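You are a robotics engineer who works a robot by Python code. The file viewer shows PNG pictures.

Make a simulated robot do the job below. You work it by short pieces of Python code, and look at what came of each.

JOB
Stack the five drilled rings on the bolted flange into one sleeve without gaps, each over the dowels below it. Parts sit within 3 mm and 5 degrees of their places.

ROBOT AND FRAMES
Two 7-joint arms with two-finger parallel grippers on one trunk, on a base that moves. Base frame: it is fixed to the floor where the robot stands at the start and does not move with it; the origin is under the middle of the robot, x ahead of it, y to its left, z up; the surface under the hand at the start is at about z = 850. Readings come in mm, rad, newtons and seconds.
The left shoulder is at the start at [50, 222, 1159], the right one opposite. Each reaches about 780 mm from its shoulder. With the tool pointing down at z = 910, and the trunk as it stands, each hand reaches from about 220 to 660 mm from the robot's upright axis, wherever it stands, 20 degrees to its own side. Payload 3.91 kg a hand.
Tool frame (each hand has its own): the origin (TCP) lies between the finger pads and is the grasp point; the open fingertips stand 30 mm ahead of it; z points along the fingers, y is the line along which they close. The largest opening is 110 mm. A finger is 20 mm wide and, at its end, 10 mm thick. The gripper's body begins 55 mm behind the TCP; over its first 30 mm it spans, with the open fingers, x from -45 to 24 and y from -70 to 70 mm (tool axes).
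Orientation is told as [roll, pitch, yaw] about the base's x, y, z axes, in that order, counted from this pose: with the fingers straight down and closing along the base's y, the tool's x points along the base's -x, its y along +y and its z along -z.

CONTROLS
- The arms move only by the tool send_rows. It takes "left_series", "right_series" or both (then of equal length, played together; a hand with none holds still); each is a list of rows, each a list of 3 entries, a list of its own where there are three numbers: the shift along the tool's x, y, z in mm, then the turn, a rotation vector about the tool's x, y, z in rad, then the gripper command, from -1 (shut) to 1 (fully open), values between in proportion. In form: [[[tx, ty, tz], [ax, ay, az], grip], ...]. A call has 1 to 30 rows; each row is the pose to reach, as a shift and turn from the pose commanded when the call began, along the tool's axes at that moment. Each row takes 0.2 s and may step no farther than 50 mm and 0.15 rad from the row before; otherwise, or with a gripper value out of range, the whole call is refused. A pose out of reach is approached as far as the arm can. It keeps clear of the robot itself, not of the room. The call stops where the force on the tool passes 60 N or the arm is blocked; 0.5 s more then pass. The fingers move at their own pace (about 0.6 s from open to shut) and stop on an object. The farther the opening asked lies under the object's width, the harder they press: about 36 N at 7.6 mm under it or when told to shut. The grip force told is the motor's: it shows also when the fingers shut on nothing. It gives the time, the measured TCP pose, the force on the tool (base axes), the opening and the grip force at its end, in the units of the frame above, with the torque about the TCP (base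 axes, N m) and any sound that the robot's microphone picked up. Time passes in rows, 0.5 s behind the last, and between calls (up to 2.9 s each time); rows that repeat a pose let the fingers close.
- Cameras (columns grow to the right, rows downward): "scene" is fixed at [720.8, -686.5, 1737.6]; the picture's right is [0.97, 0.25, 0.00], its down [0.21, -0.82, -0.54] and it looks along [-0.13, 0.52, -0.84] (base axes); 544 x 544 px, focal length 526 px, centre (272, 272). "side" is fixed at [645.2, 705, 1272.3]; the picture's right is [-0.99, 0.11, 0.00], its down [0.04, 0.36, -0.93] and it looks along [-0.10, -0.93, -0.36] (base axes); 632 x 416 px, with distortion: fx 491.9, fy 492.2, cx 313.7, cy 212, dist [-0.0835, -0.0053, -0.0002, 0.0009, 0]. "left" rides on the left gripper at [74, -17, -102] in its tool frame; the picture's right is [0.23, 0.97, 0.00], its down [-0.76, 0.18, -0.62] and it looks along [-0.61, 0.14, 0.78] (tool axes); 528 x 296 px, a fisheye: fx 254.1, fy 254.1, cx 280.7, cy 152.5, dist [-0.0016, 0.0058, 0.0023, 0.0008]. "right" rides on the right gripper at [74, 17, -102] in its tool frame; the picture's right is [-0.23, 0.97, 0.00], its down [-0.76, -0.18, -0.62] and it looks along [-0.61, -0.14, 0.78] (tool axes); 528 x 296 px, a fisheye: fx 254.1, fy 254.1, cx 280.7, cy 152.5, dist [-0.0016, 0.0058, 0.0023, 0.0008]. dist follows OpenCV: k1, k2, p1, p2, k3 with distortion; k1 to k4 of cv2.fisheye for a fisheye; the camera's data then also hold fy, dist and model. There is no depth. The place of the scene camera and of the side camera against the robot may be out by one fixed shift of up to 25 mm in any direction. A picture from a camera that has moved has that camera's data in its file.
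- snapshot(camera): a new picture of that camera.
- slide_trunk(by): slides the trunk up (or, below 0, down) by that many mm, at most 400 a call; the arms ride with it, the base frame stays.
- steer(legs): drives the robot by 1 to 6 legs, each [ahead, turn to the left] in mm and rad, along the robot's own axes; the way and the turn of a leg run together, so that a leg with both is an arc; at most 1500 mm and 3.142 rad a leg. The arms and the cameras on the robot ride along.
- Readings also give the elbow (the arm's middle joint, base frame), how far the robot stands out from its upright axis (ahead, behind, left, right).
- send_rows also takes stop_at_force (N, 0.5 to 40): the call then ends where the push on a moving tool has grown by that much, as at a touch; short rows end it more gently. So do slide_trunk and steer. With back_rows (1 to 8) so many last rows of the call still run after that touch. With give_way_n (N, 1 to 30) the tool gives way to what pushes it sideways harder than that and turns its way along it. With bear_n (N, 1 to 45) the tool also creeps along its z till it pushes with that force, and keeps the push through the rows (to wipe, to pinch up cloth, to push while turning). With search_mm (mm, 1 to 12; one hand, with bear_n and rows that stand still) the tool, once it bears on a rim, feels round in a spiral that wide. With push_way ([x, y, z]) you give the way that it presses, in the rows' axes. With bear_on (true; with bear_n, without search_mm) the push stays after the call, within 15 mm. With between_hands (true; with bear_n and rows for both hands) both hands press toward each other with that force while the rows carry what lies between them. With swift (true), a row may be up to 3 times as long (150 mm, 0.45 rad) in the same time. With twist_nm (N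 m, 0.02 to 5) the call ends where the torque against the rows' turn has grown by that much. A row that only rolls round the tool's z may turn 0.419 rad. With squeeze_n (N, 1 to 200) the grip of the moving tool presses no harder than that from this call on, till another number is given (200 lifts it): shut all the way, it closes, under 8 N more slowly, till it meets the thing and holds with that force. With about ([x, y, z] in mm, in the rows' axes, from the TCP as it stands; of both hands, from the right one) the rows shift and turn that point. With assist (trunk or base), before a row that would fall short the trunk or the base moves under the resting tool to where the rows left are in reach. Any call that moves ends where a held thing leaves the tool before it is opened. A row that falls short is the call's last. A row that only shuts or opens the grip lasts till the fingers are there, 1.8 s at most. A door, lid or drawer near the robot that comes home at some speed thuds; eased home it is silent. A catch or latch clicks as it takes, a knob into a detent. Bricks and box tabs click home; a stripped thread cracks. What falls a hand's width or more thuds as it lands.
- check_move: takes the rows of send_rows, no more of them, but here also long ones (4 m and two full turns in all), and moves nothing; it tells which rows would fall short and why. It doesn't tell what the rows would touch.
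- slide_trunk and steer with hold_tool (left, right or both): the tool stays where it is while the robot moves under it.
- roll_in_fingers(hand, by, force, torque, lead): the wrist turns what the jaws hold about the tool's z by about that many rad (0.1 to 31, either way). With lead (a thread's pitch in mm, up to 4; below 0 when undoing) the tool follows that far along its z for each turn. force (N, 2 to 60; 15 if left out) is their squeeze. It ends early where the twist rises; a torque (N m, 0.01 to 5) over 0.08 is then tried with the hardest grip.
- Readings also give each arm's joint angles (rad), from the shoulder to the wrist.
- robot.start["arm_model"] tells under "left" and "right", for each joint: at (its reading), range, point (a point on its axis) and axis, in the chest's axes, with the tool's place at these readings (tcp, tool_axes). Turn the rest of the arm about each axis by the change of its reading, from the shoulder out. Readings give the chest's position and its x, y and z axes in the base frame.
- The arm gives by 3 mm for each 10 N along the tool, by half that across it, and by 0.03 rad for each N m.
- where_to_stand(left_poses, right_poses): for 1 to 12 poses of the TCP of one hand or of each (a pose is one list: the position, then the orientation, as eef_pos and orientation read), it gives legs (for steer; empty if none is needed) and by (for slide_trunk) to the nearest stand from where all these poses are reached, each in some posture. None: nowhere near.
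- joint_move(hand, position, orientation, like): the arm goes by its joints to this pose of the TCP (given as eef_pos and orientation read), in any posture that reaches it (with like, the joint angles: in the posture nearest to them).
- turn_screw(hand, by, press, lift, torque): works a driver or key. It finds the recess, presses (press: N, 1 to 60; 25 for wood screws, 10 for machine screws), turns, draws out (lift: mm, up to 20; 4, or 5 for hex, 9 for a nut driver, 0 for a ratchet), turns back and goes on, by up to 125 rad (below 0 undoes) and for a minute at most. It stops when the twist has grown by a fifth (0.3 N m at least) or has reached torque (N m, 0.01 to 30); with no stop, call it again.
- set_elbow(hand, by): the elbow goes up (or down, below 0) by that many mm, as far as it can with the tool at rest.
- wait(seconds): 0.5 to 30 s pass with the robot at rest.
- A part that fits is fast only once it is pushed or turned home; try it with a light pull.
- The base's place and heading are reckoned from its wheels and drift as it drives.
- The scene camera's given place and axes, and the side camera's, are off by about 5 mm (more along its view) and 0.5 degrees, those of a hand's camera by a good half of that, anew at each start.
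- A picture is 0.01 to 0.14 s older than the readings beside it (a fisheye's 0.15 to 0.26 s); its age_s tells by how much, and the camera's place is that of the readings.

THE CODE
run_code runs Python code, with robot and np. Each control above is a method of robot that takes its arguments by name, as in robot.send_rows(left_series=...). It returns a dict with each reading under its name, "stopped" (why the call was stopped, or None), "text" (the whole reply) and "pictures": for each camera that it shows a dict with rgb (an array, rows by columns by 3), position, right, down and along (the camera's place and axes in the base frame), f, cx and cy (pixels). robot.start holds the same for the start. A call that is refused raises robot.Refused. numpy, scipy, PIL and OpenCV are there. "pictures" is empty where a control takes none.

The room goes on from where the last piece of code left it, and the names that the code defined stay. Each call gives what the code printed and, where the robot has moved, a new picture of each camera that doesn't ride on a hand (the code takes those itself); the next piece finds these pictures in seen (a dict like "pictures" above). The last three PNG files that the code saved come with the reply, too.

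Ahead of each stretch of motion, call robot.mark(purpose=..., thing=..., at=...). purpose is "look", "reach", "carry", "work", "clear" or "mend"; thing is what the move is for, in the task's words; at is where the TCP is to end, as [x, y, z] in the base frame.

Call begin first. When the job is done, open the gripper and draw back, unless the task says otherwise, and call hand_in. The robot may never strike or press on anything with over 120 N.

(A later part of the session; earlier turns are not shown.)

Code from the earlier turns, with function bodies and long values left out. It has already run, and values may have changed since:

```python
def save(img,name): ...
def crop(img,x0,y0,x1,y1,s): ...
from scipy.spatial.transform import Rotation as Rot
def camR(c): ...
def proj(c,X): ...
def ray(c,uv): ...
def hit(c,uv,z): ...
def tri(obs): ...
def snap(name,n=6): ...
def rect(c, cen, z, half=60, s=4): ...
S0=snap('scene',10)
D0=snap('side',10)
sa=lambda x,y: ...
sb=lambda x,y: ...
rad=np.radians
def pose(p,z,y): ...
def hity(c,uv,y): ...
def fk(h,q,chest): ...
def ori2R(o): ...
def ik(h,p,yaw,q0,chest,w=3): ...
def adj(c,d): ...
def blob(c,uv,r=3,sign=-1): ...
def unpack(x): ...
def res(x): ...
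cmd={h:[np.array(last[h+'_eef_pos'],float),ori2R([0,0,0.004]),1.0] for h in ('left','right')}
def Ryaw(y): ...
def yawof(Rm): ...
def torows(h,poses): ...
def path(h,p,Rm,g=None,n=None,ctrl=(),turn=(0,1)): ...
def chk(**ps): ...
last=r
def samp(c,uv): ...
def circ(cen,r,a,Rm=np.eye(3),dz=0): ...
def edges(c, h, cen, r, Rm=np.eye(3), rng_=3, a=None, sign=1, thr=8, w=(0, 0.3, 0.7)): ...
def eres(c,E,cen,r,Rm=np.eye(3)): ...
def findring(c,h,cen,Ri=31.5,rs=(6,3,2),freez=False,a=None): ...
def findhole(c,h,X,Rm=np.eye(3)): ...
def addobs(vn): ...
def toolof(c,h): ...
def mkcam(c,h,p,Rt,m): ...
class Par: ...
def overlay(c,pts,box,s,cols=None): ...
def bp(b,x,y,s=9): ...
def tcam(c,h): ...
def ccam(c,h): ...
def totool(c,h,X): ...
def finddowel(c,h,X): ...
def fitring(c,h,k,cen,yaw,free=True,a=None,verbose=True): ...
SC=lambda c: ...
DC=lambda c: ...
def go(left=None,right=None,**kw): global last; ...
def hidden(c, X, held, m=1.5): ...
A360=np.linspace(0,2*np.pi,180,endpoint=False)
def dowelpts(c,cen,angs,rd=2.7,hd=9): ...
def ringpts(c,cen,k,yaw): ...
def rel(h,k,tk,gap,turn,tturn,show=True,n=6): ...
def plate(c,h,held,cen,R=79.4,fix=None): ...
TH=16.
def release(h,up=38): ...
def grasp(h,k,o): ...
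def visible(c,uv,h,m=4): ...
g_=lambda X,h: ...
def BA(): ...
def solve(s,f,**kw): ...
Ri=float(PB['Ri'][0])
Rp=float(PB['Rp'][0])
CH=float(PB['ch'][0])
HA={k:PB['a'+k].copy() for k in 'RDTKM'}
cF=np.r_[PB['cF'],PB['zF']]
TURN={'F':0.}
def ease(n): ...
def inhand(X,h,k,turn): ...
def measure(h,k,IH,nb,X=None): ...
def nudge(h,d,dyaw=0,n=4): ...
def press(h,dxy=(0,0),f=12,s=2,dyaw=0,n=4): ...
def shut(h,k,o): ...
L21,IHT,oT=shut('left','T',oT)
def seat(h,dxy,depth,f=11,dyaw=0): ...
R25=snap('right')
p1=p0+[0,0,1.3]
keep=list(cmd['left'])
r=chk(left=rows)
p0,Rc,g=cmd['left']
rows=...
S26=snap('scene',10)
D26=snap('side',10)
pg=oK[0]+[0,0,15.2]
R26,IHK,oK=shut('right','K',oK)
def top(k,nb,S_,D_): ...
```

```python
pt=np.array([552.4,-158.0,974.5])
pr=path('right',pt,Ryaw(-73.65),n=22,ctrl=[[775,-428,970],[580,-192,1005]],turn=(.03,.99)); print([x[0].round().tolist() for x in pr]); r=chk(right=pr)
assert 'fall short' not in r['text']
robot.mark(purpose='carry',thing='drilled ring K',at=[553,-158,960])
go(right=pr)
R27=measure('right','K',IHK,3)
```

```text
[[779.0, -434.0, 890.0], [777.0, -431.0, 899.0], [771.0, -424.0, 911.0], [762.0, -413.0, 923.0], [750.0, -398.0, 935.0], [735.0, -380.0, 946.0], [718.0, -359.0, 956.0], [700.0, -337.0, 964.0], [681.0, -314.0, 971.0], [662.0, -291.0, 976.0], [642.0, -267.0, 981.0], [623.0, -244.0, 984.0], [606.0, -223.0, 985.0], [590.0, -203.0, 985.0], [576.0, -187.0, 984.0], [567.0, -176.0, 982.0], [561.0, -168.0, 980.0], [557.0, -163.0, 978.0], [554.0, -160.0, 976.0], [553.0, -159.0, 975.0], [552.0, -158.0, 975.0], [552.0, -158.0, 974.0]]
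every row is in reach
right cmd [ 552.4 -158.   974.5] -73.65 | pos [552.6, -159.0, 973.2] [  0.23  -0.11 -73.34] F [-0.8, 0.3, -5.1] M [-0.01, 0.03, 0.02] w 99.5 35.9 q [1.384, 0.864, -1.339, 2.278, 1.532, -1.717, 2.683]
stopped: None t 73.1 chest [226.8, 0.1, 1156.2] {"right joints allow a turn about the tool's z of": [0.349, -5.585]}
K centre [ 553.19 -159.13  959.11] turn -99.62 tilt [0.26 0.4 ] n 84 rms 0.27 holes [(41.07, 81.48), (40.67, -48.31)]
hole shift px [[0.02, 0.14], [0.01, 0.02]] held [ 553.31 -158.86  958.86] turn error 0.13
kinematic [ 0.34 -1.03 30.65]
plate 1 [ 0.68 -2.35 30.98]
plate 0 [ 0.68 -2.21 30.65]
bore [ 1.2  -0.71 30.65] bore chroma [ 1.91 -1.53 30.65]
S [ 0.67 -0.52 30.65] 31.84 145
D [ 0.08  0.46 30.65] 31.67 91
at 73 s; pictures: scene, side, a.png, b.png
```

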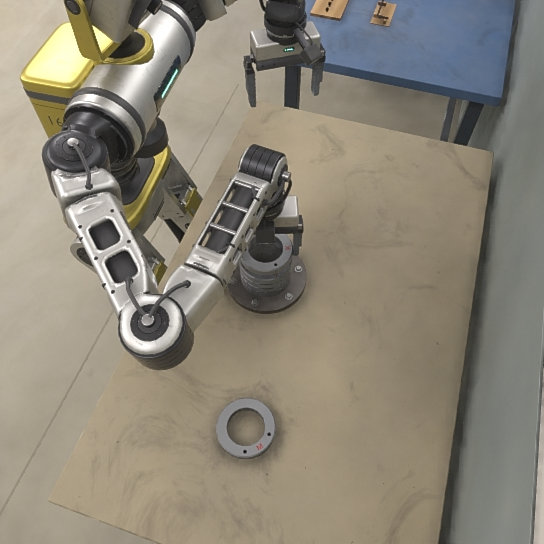

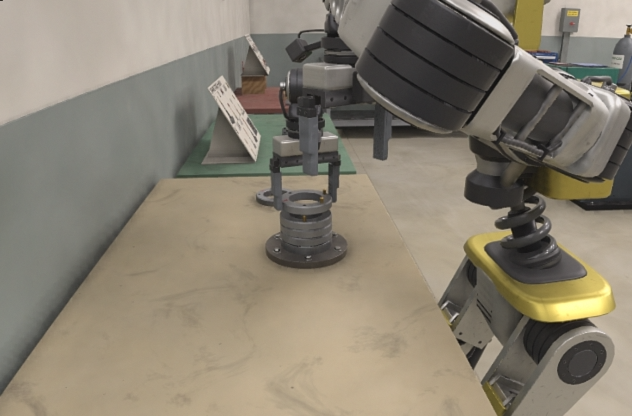

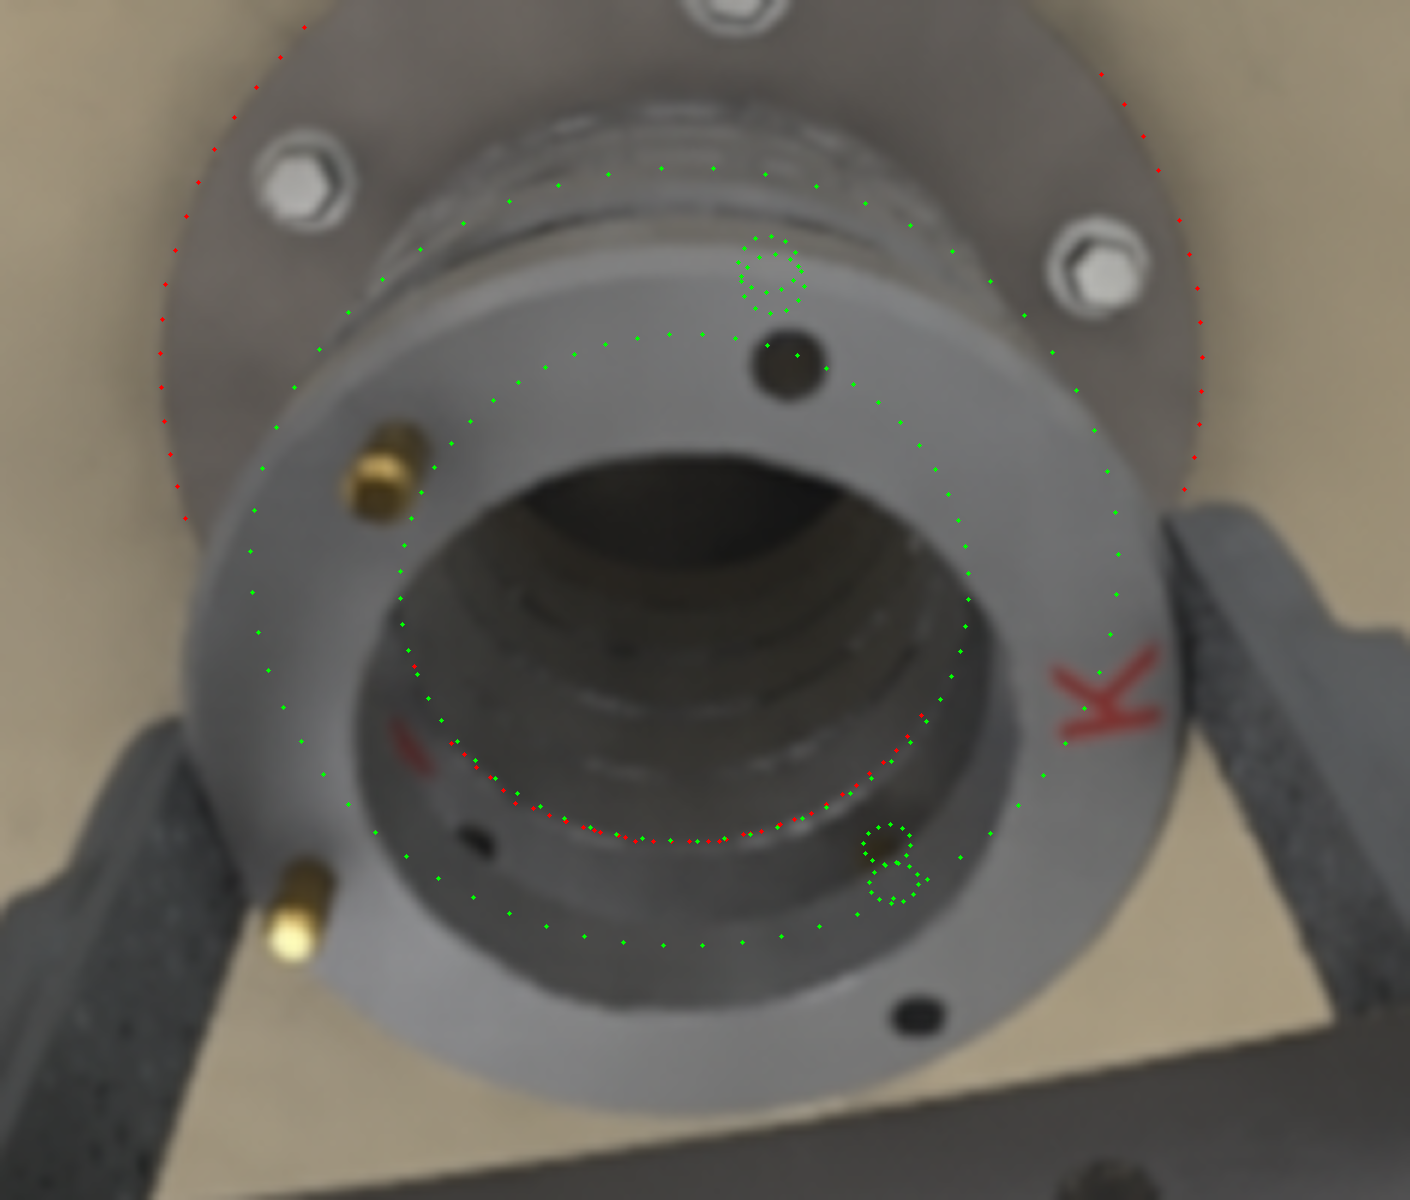

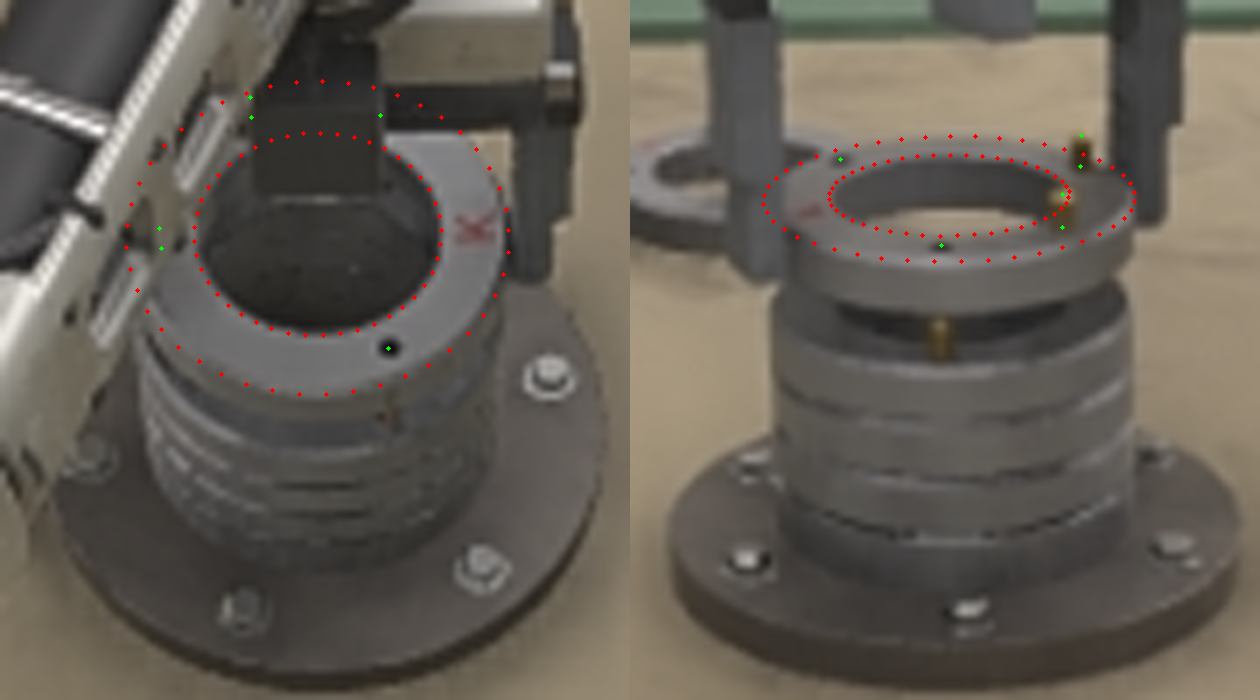

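```python
robot.mark(purpose='work',thing='drilled ring K',at=[553,-158,959])
seat('right',(-.3,-.1),17.3,dyaw=-.25)
R28=measure('right','K',IHK,3)
```

```text
right cmd [ 552.1 -158.1  957.2] -73.9 | pos [551.4, -158.3, 958.2] [  0.29  -0.23 -73.91] F [-0.1, -0.6, 2.8] M [0.0, 0.0, -0.07] w 99.5 35.9 q [1.351, 0.869, -1.361, 2.279, 1.485, -1.695, 2.684]
stopped: None t 75.2 chest [226.4, 0.2, 1156.4] {"right joints allow a turn about the tool's z of": [0.349, -5.585]}
sank 15.0
K centre [ 552.87 -160.57  943.8 ] turn -100.24 tilt [0.26 0.52] n 84 rms 0.26 holes [(40.87, 80.82), (40.69, -48.88)]
hole shift px [[-0.04, 0.56], [0.04, 0.04]] held [ 553.02 -160.3   943.56] turn error -0.49
kinematic [ 0.04 -2.46 15.35]
plate 1 [-0.46 -1.7  15.  ]
plate 0 [-0.42 -1.8  15.35]
bore [ 0.19 -1.34 15.35] bore chroma [ 0.04 -2.46 15.35]
S [-0.2  -0.32 15.35] 31.76 149
D [-0.81 -2.19 15.35] 31.37 101
at 75 s; pictures: scene, side, a.png, b.png
```

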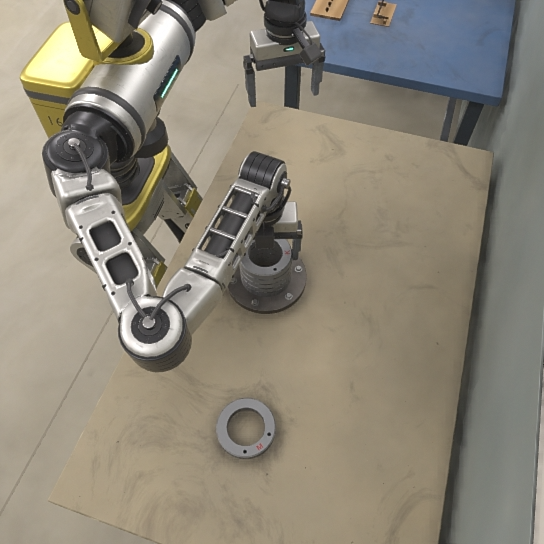

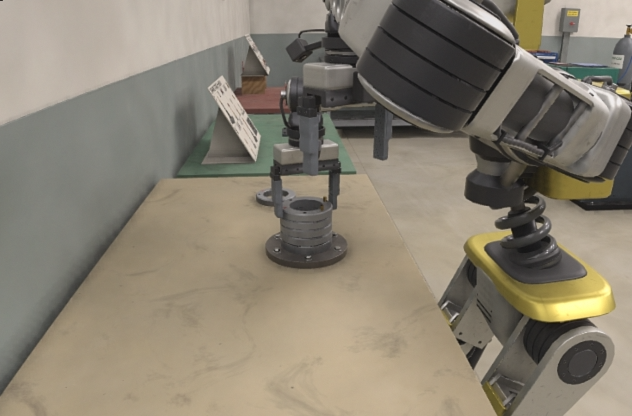

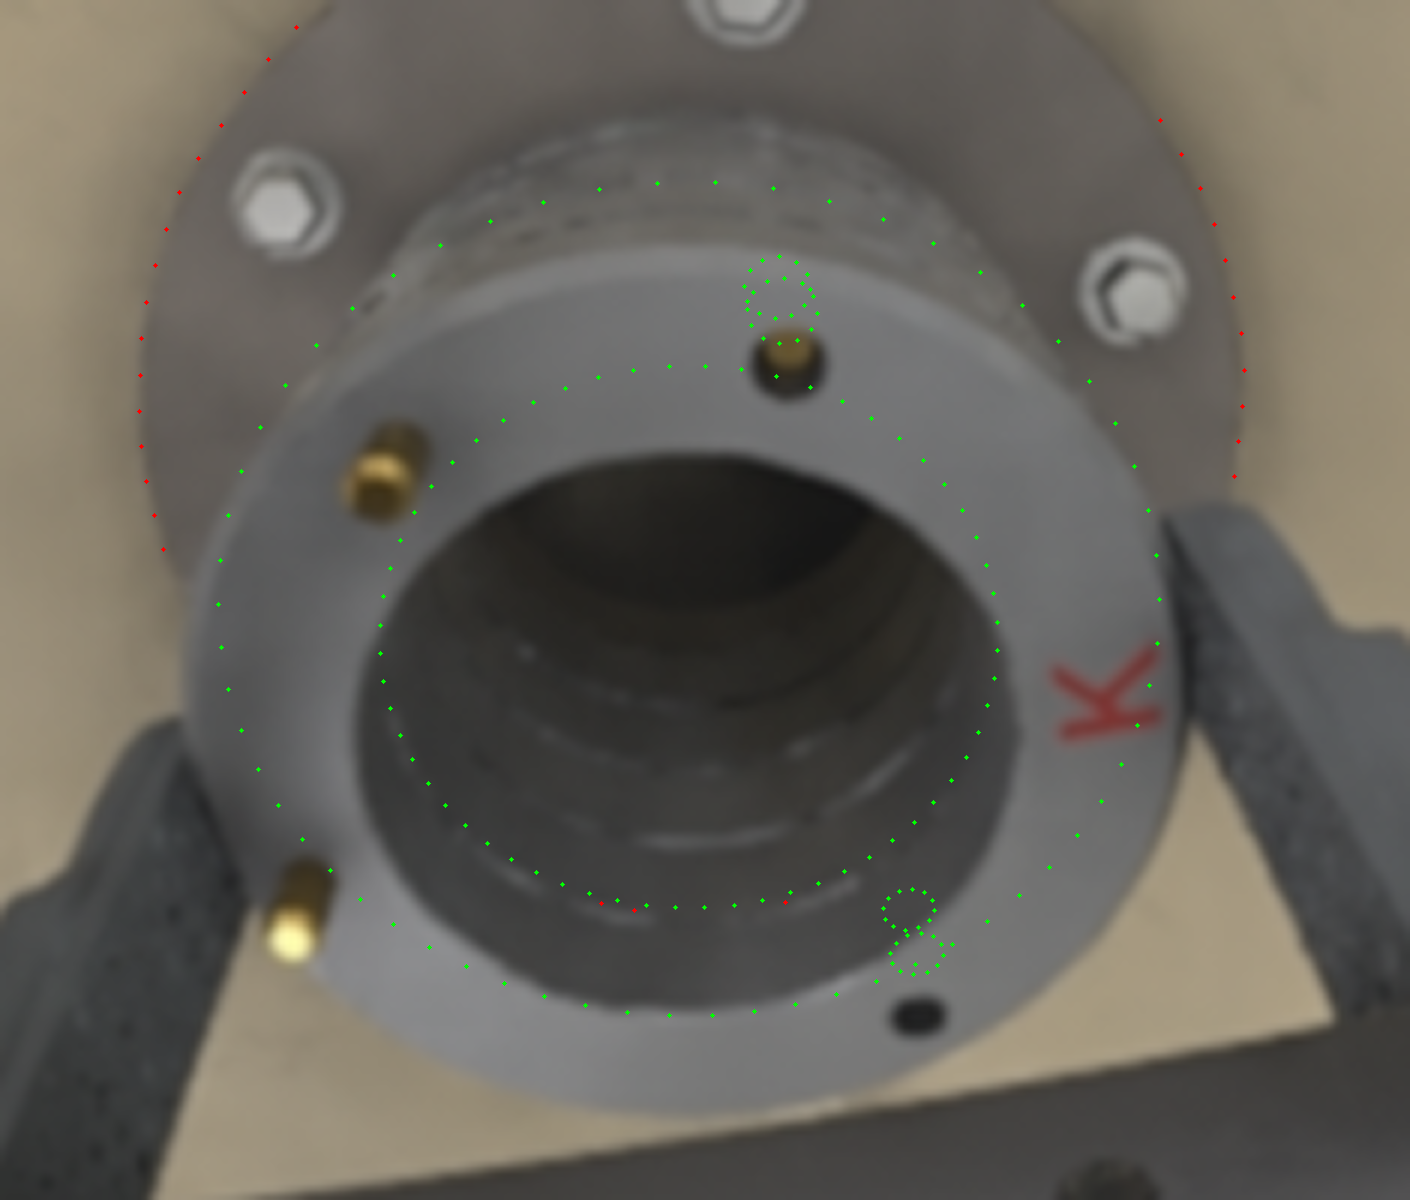

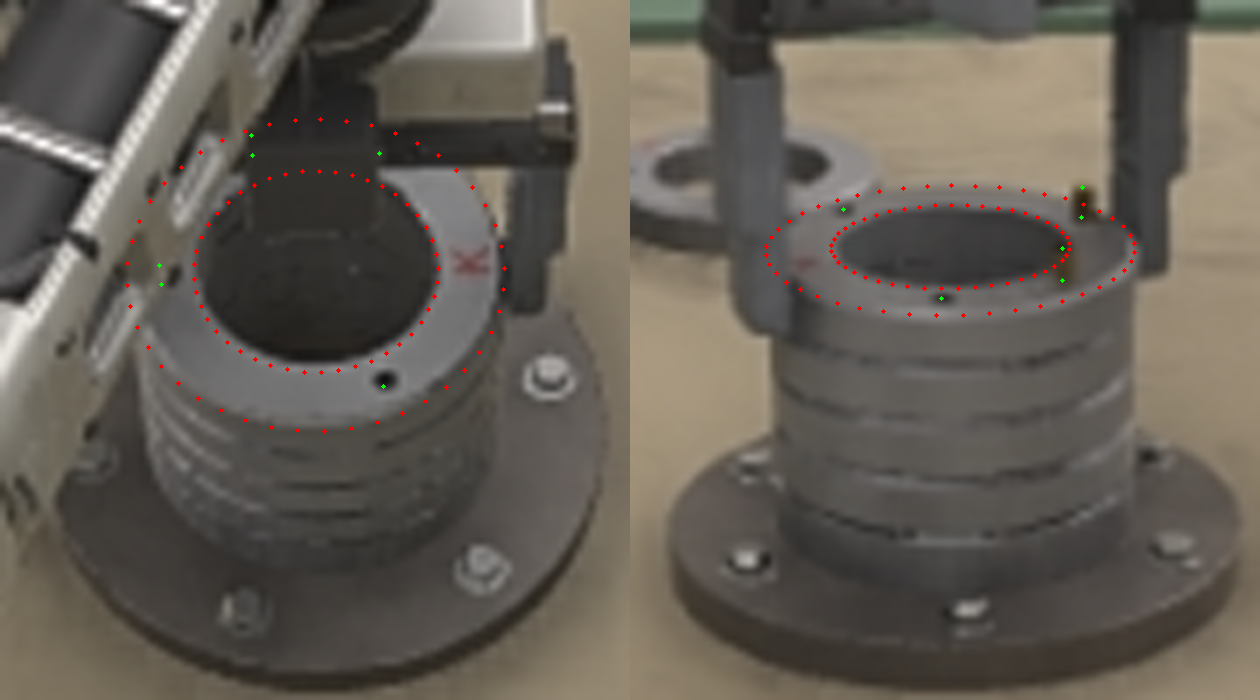

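```python
p0,Rc,g=cmd['right']
robot.mark(purpose='clear',thing='drilled ring K',at=[553,-158,990])
go(right=[(p0,Rc,1.)]+[(p0+[0,0,z],Rc,1.) for z in (7,19,32)])
pr=path('right',[599.5,-455.3,935],Ryaw(78),ctrl=[[556,-200,1025],[598,-445,1000]]); print(len(pr),[x[0].round().tolist() for x in pr]); r=chk(right=pr); assert 'fall short' not in r['text']
robot.mark(purpose='reach',thing='drilled ring M',at=[600,-455,881])
go(right=pr)
R29=snap('right'); oM=fitring(ccam(R29,'right'),'right','M',[599.5,-455.3,866.5],0)
assert np.abs(oM[0]-[599.5,-455.3,866.5]).max()<4 and len(oM[3])==2
pg=oM[0]+[0,0,15.0]; go(right=path('right',pg,cmd['right'][1],n=6,ctrl=[[pg[0],pg[1],915]]))
R30,IHM,oM=shut('right','M',oM)
S30=snap('scene',10); D30=snap('side',10); top('K',4,S30,D30)
```

```text
right cmd [ 552.1 -158.1  989.2] -73.9 | pos [553.0, -158.8, 987.9] [  0.29  -0.11 -73.91] F [0.1, 0.9, -0.1] M [0.0, 0.01, 0.0] w 109.9 0.1 q [1.408, 0.86, -1.306, 2.274, 1.578, -1.747, 2.693]
stopped: None t 77.1 chest [226.6, 0.2, 1156.2] {"right joints allow a turn about the tool's z of": [0.175, -5.585]}
25 [[552.0, -162.0, 992.0], [553.0, -167.0, 995.0], [554.0, -176.0, 998.0], [556.0, -187.0, 1001.0], [558.0, -203.0, 1003.0], [561.0, -221.0, 1005.0], [564.0, -241.0, 1006.0], [567.0, -262.0, 1005.0], [571.0, -283.0, 1004.0], [574.0, -305.0, 1002.0], [578.0, -327.0, 999.0], [582.0, -348.0, 995.0], [585.0, -369.0, 990.0], [588.0, -388.0, 984.0], [591.0, -406.0, 978.0], [594.0, -422.0, 970.0], [596.0, -434.0, 963.0], [597.0, -443.0, 956.0], [598.0, -448.0, 950.0], [599.0, -452.0, 945.0], [599.0, -454.0, 941.0], [599.0, -455.0, 938.0], [599.0, -455.0, 936.0], [599.0, -455.0, 935.0], [600.0, -455.0, 935.0]]
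every row is in reach
right cmd [ 599.5 -455.3  935. ] 78.0 | pos [601.0, -455.1, 934.8] [-0.11  0.   78.09] F [0.3, -0.5, 0.0] M [0.0, 0.02, -0.02] w 109.9 0.1 q [1.15, 1.497, -1.23, 1.782, 1.525, -1.497, -1.077]
stopped: None t 82.2 chest [226.6, 0.2, 1156.2] {"right joints allow a turn about the tool's z of": [4.014, -1.92]}
M centre [ 598.38 -456.69  865.76] turn 0.05 tilt [0.   0.14] n 89 rms 0.23 holes [(40.93, -3.54), (40.85, -75.36)]
right cmd [ 598.4 -456.7  880.8] 78.0 | pos [598.6, -457.4, 880.4] [-0.11  0.   77.98] F [0.7, 0.0, -0.8] M [0.0, 0.01, 0.0] w 109.9 0.1 q [1.047, 1.471, -1.292, 1.747, 1.477, -1.34, -1.079]
stopped: None t 83.6 chest [226.5, 0.2, 1156.3] {"right joints allow a turn about the tool's z of": [4.014, -1.92]}
M centre [ 598.91 -455.7   864.99] turn -0.29 tilt [0.23 0.35] n 85 rms 0.26 holes [(40.84, -4.23), (40.98, -75.71)]
left to go [ 0.53  0.99 -0.57]
right cmd [ 598.4 -456.7  880.8] 78.0 | pos [598.4, -457.5, 880.4] [ 0.    0.   77.98] F [0.6, -0.1, -1.2] M [0.02, -0.02, 0.0] w 99.5 36.1 q [1.047, 1.471, -1.292, 1.747, 1.478, -1.342, -1.079]
stopped: None t 84.6 chest [226.5, 0.2, 1156.2] {'left_mean force': [0.09, 0.06, -0.1], 'right_mean force': [-0.26, -0.03, 0.15], "right joints allow a turn about the tool's z of": [4.014, -1.92]}
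M centre [ 599.27 -456.41  866.15] turn -0.26 tilt [0.19 0.24] n 85 rms 0.22 holes [(41.05, -4.15), (41.0, -75.64)]
in hand (array([-1.35910999, -0.0705404 , 14.1192481 ]), np.float64(-78.21001385019949))
M centre [ 598.72 -455.37  866.63] turn -0.23 tilt [0.2  0.35] n 85 rms 0.24 holes [(40.99, -4.21), (41.01, -75.61)]
K by scene [-0.03 -0.87 -0.69] 31.737981892956814 90
 holes [[0.23, -1.19, 0.0], [-0.22, -1.4, 0.0]]
 by side [-0.9   0.9  -0.69] 31.956414753673684 99
at 85 s; pictures: scene, side, a.png, b.png
```

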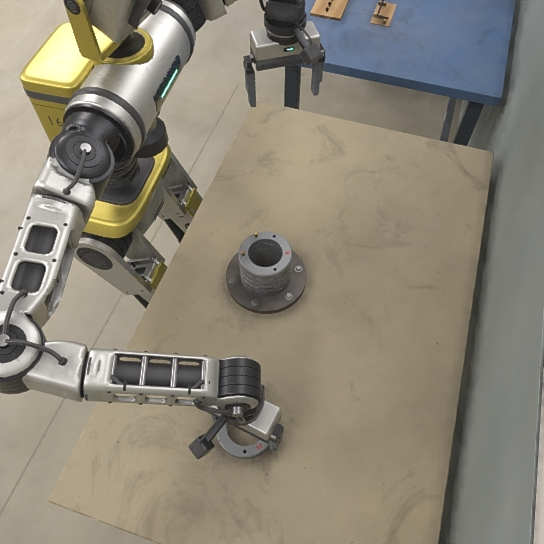

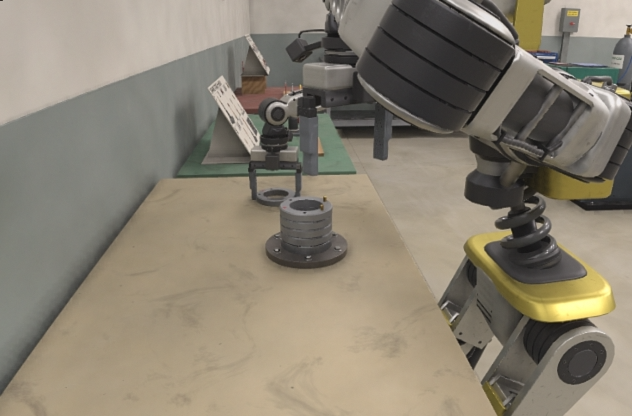

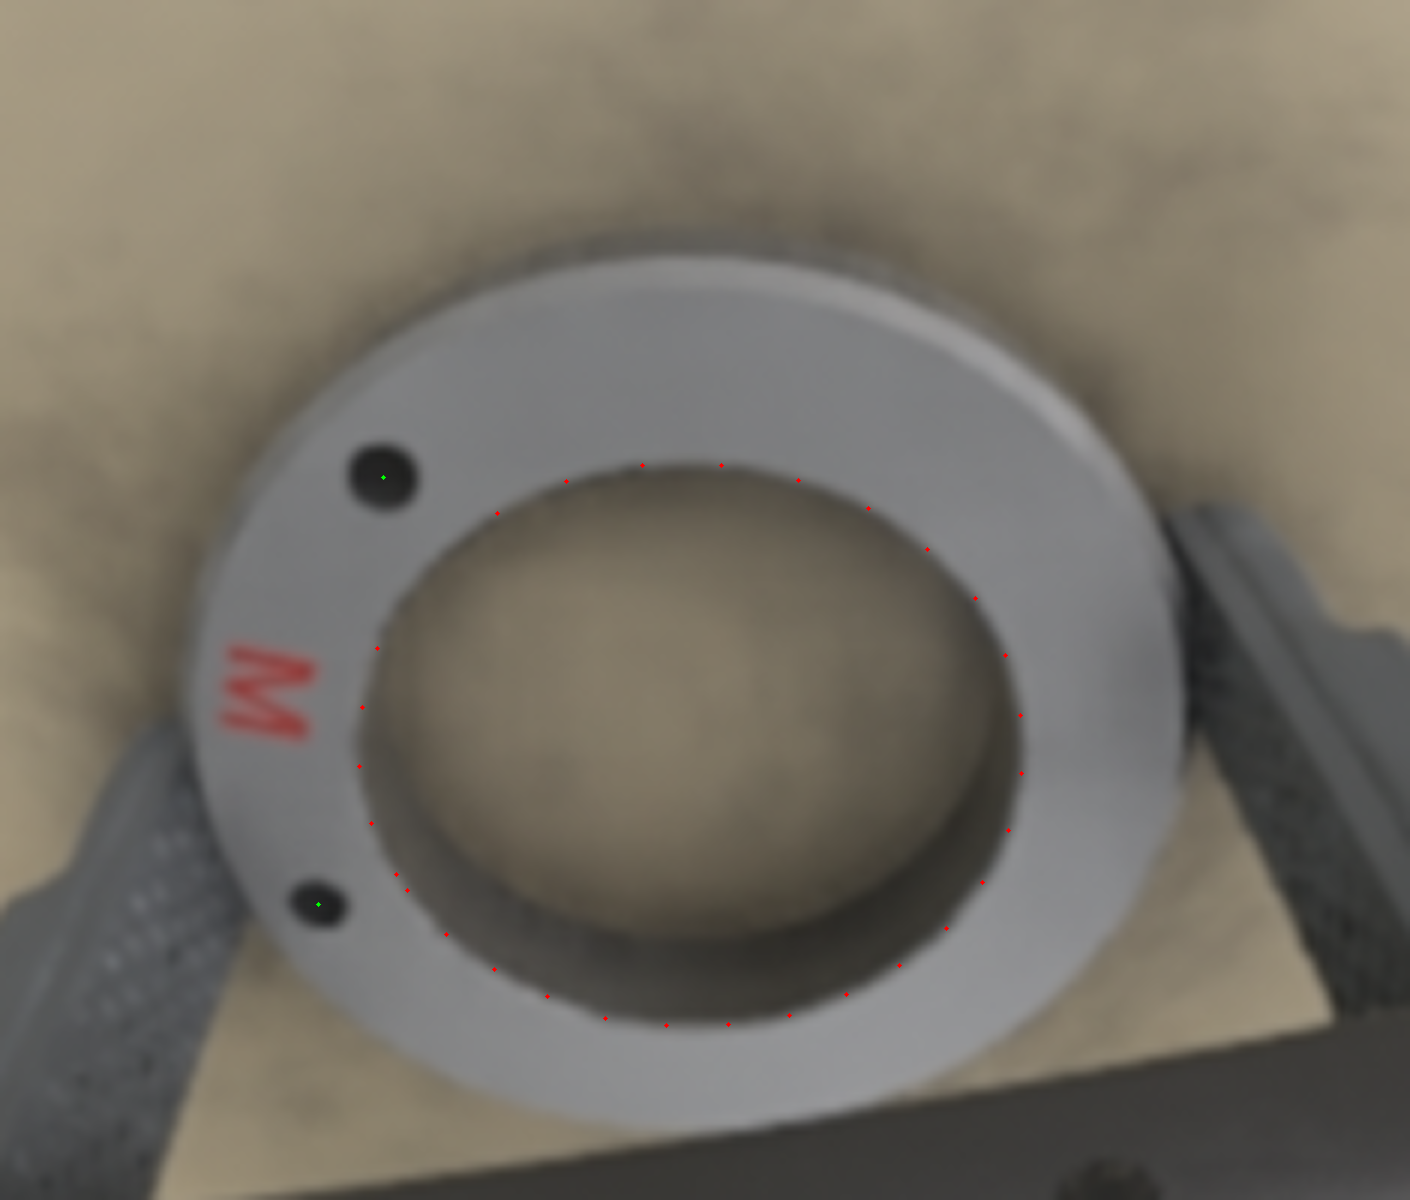

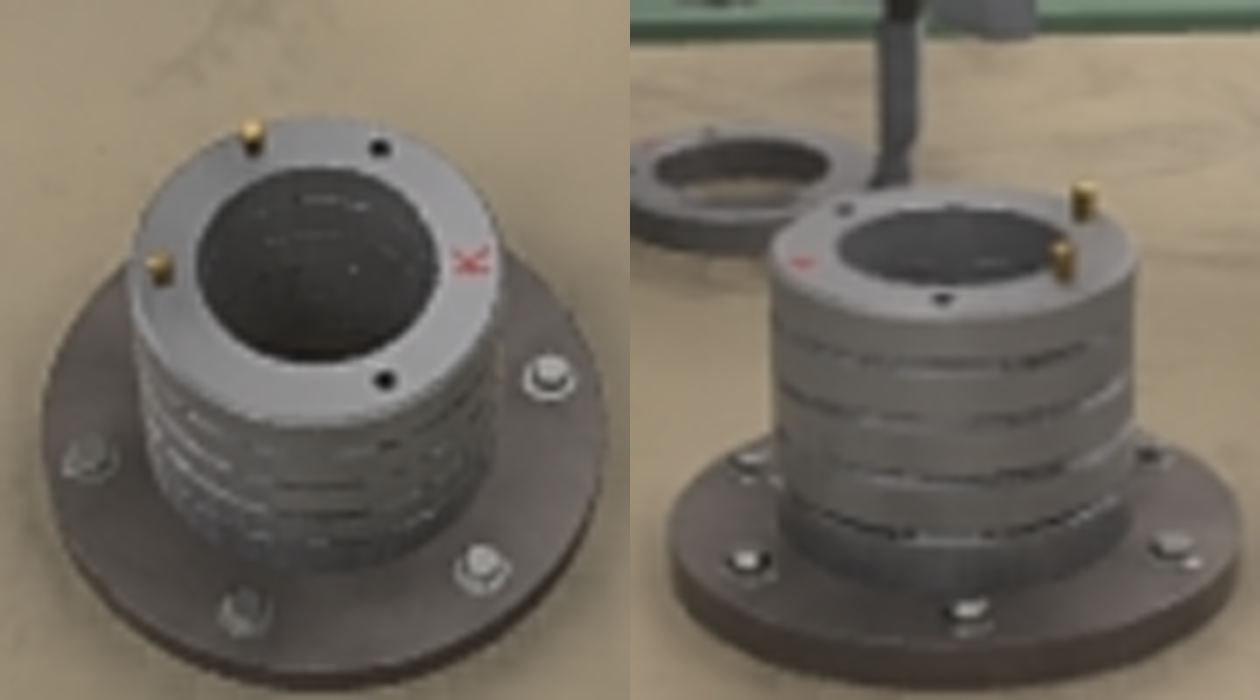

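```python
TURN['K']-=.4; TURN['M']-=.4
pt=np.array([551.9,-157.1,989.4])
pr=path('right',pt,Ryaw(-76.2),ctrl=[[597,-448,985],[557,-195,1020]],turn=(.02,.995)); print(len(pr),[x[0].round().tolist() for x in pr]); r=chk(right=pr)
assert 'fall short' not in r['text']
robot.mark(purpose='carry',thing='drilled ring M',at=[553,-158,975])
go(right=pr)
R31=measure('right','M',IHM,4)
```

```text
26 [[598.0, -456.0, 888.0], [598.0, -453.0, 897.0], [597.0, -448.0, 908.0], [596.0, -441.0, 919.0], [594.0, -429.0, 932.0], [592.0, -415.0, 943.0], [589.0, -399.0, 954.0], [586.0, -381.0, 963.0], [583.0, -361.0, 972.0], [580.0, -340.0, 979.0], [577.0, -319.0, 985.0], [573.0, -298.0, 990.0], [570.0, -276.0, 994.0], [567.0, -255.0, 997.0], [564.0, -235.0, 999.0], [561.0, -217.0, 1000.0], [558.0, -199.0, 1000.0], [556.0, -186.0, 999.0], [555.0, -176.0, 997.0], [554.0, -169.0, 995.0], [553.0, -164.0, 993.0], [552.0, -161.0, 992.0], [552.0, -159.0, 991.0], [552.0, -158.0, 990.0], [552.0, -157.0, 989.0], [552.0, -157.0, 989.0]]
every row is in reach
right cmd [ 551.9 -157.1  989.4] -76.2 | pos [551.1, -158.8, 988.6] [  0.06   0.29 -75.97] F [-0.2, -0.1, -6.0] M [0.02, 0.0, -0.04] w 99.5 35.7 q [1.398, 0.86, -1.293, 2.276, 1.58, -1.749, 2.728]
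stopped: None t 89.9 chest [227.3, -1.2, 1155.6] {"right joints allow a turn about the tool's z of": [0.175, -5.585]}
M centre [ 552.66 -159.93  974.19] turn -154.92 tilt [ 0.72 -0.09] n 72 rms 0.23 holes [None, (40.93, 129.87)]
hole shift px ? held [ 552.97 -159.77  973.84] turn error 0.23
kinematic [-0.01 -1.94 29.62]
plate 1 [-0.26 -2.64 28.95]
plate 0 [-0.27 -2.83 29.62]
bore [ 0.76 -1.81 29.62] bore chroma [ 0.68 -2.95 29.62]
S [ 0.16 -1.28 29.62] 31.8 125
D [-0.04 -2.65 29.62] 31.42 101
at 90 s; pictures: scene, side, a.png, b.png
```

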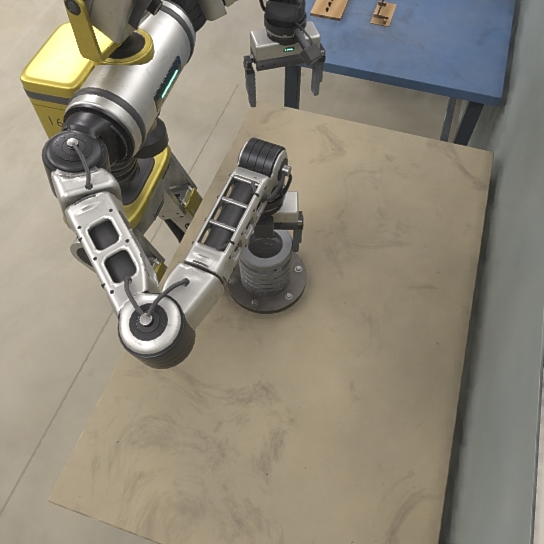

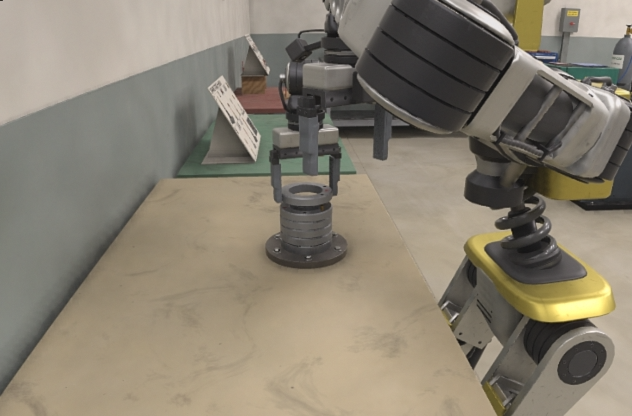

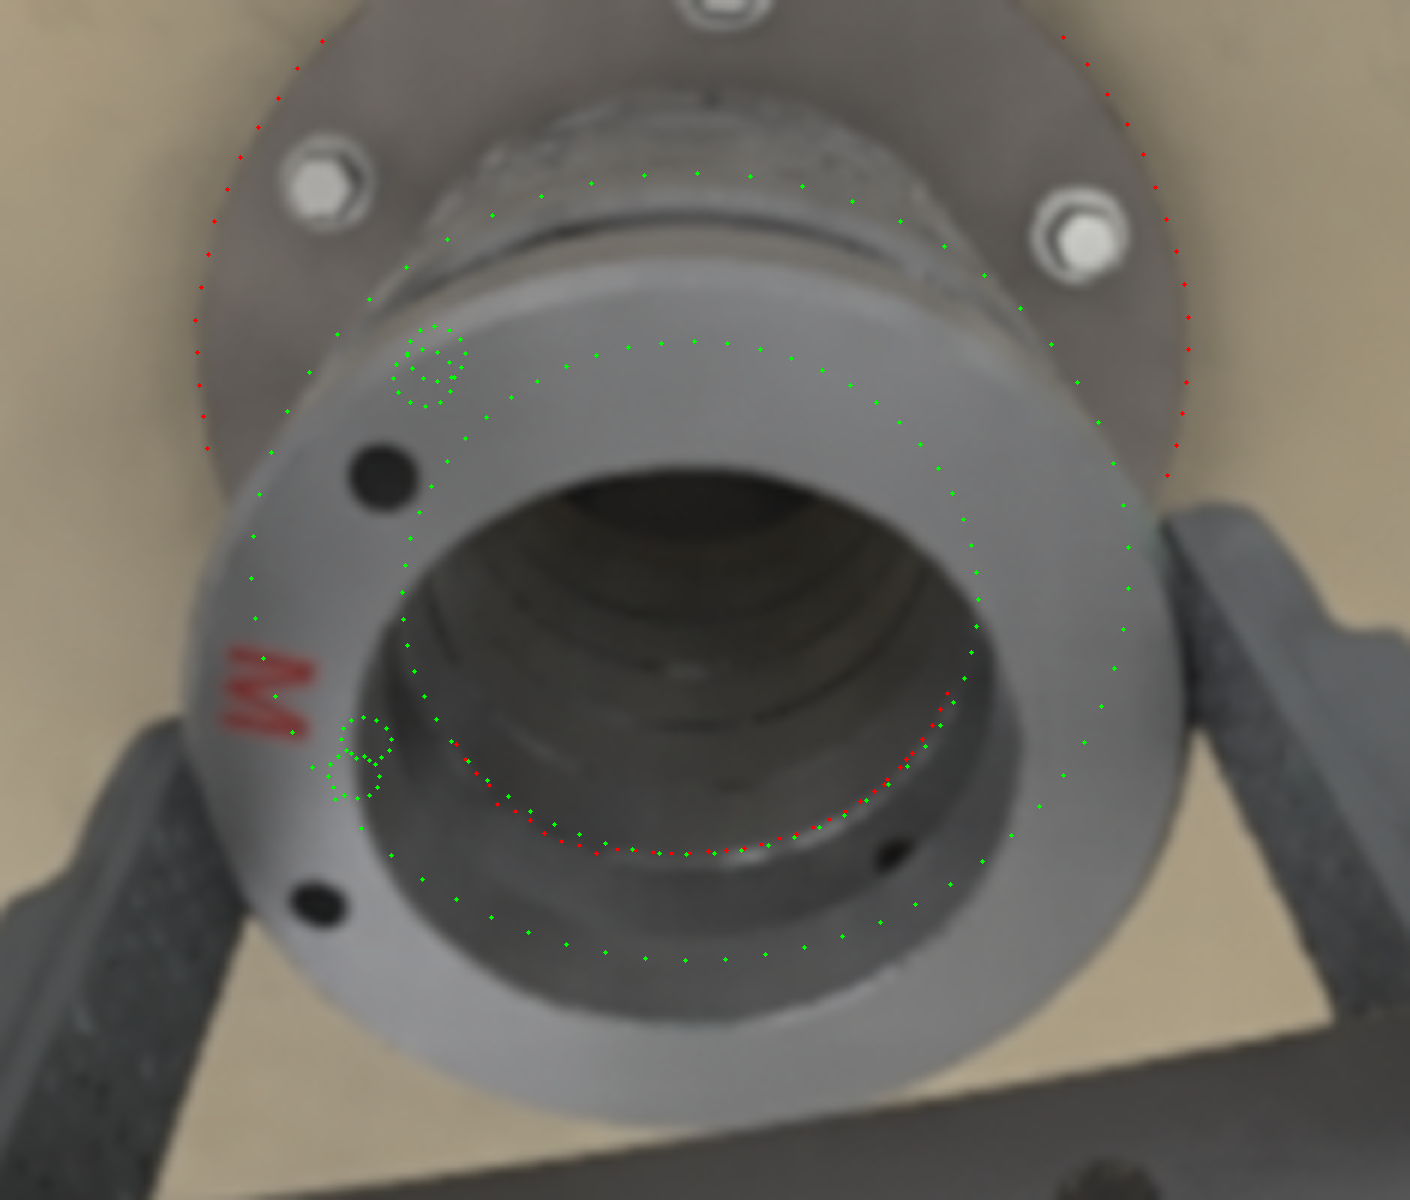

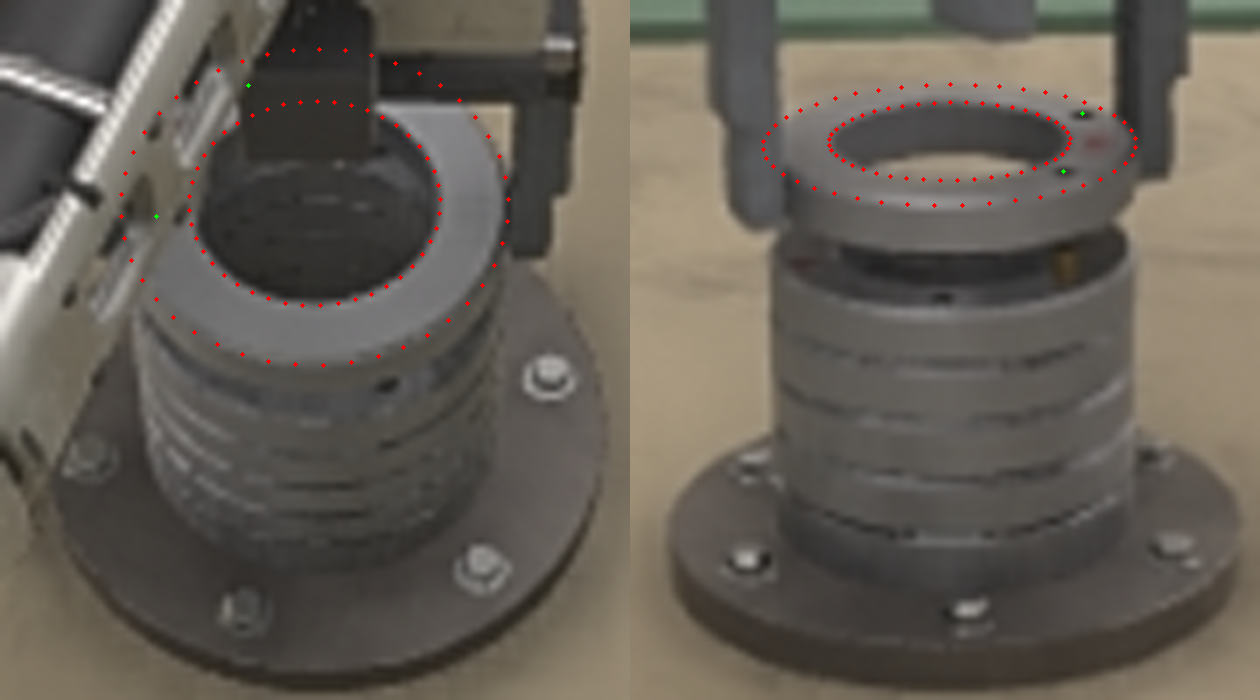

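```python
robot.mark(purpose='work',thing='drilled ring M',at=[553,-158,975])
seat('right',(0,.7),16.7)
R32=measure('right','M',IHM,4)
```

```text
right cmd [ 551.9 -156.4  972.7] -76.2 | pos [552.2, -156.7, 973.7] [ -0.17   0.   -76.15] F [-0.4, 0.0, 4.1] M [-0.21, 0.29, -0.06] w 99.5 36.2 q [1.368, 0.859, -1.318, 2.274, 1.534, -1.733, 2.73]
stopped: None t 92.0 chest [226.9, -1.0, 1155.8] {"right joints allow a turn about the tool's z of": [0.175, -5.585]}
sank 14.9
M centre [ 553.12 -160.78  959.89] turn -155.05 tilt [ 0.4  -0.11] n 77 rms 0.24 holes [None, (41.02, 129.62)]
hole shift px ? held [ 553.44 -160.57  959.63] turn error 0.09
kinematic [ 0.46 -2.74 15.41]
plate 1 [-0.23 -2.29 15.83]
plate 0 [-0.25 -2.16 15.41]
bore [ 0.51 -1.47 15.41] bore chroma [ 0.46 -2.74 15.41]
S [ 0.31 -0.46 15.41] 31.84 139
D [-0.05 -2.85 15.41] 31.57 101
at 92 s; pictures: scene, side, a.png, b.png
```

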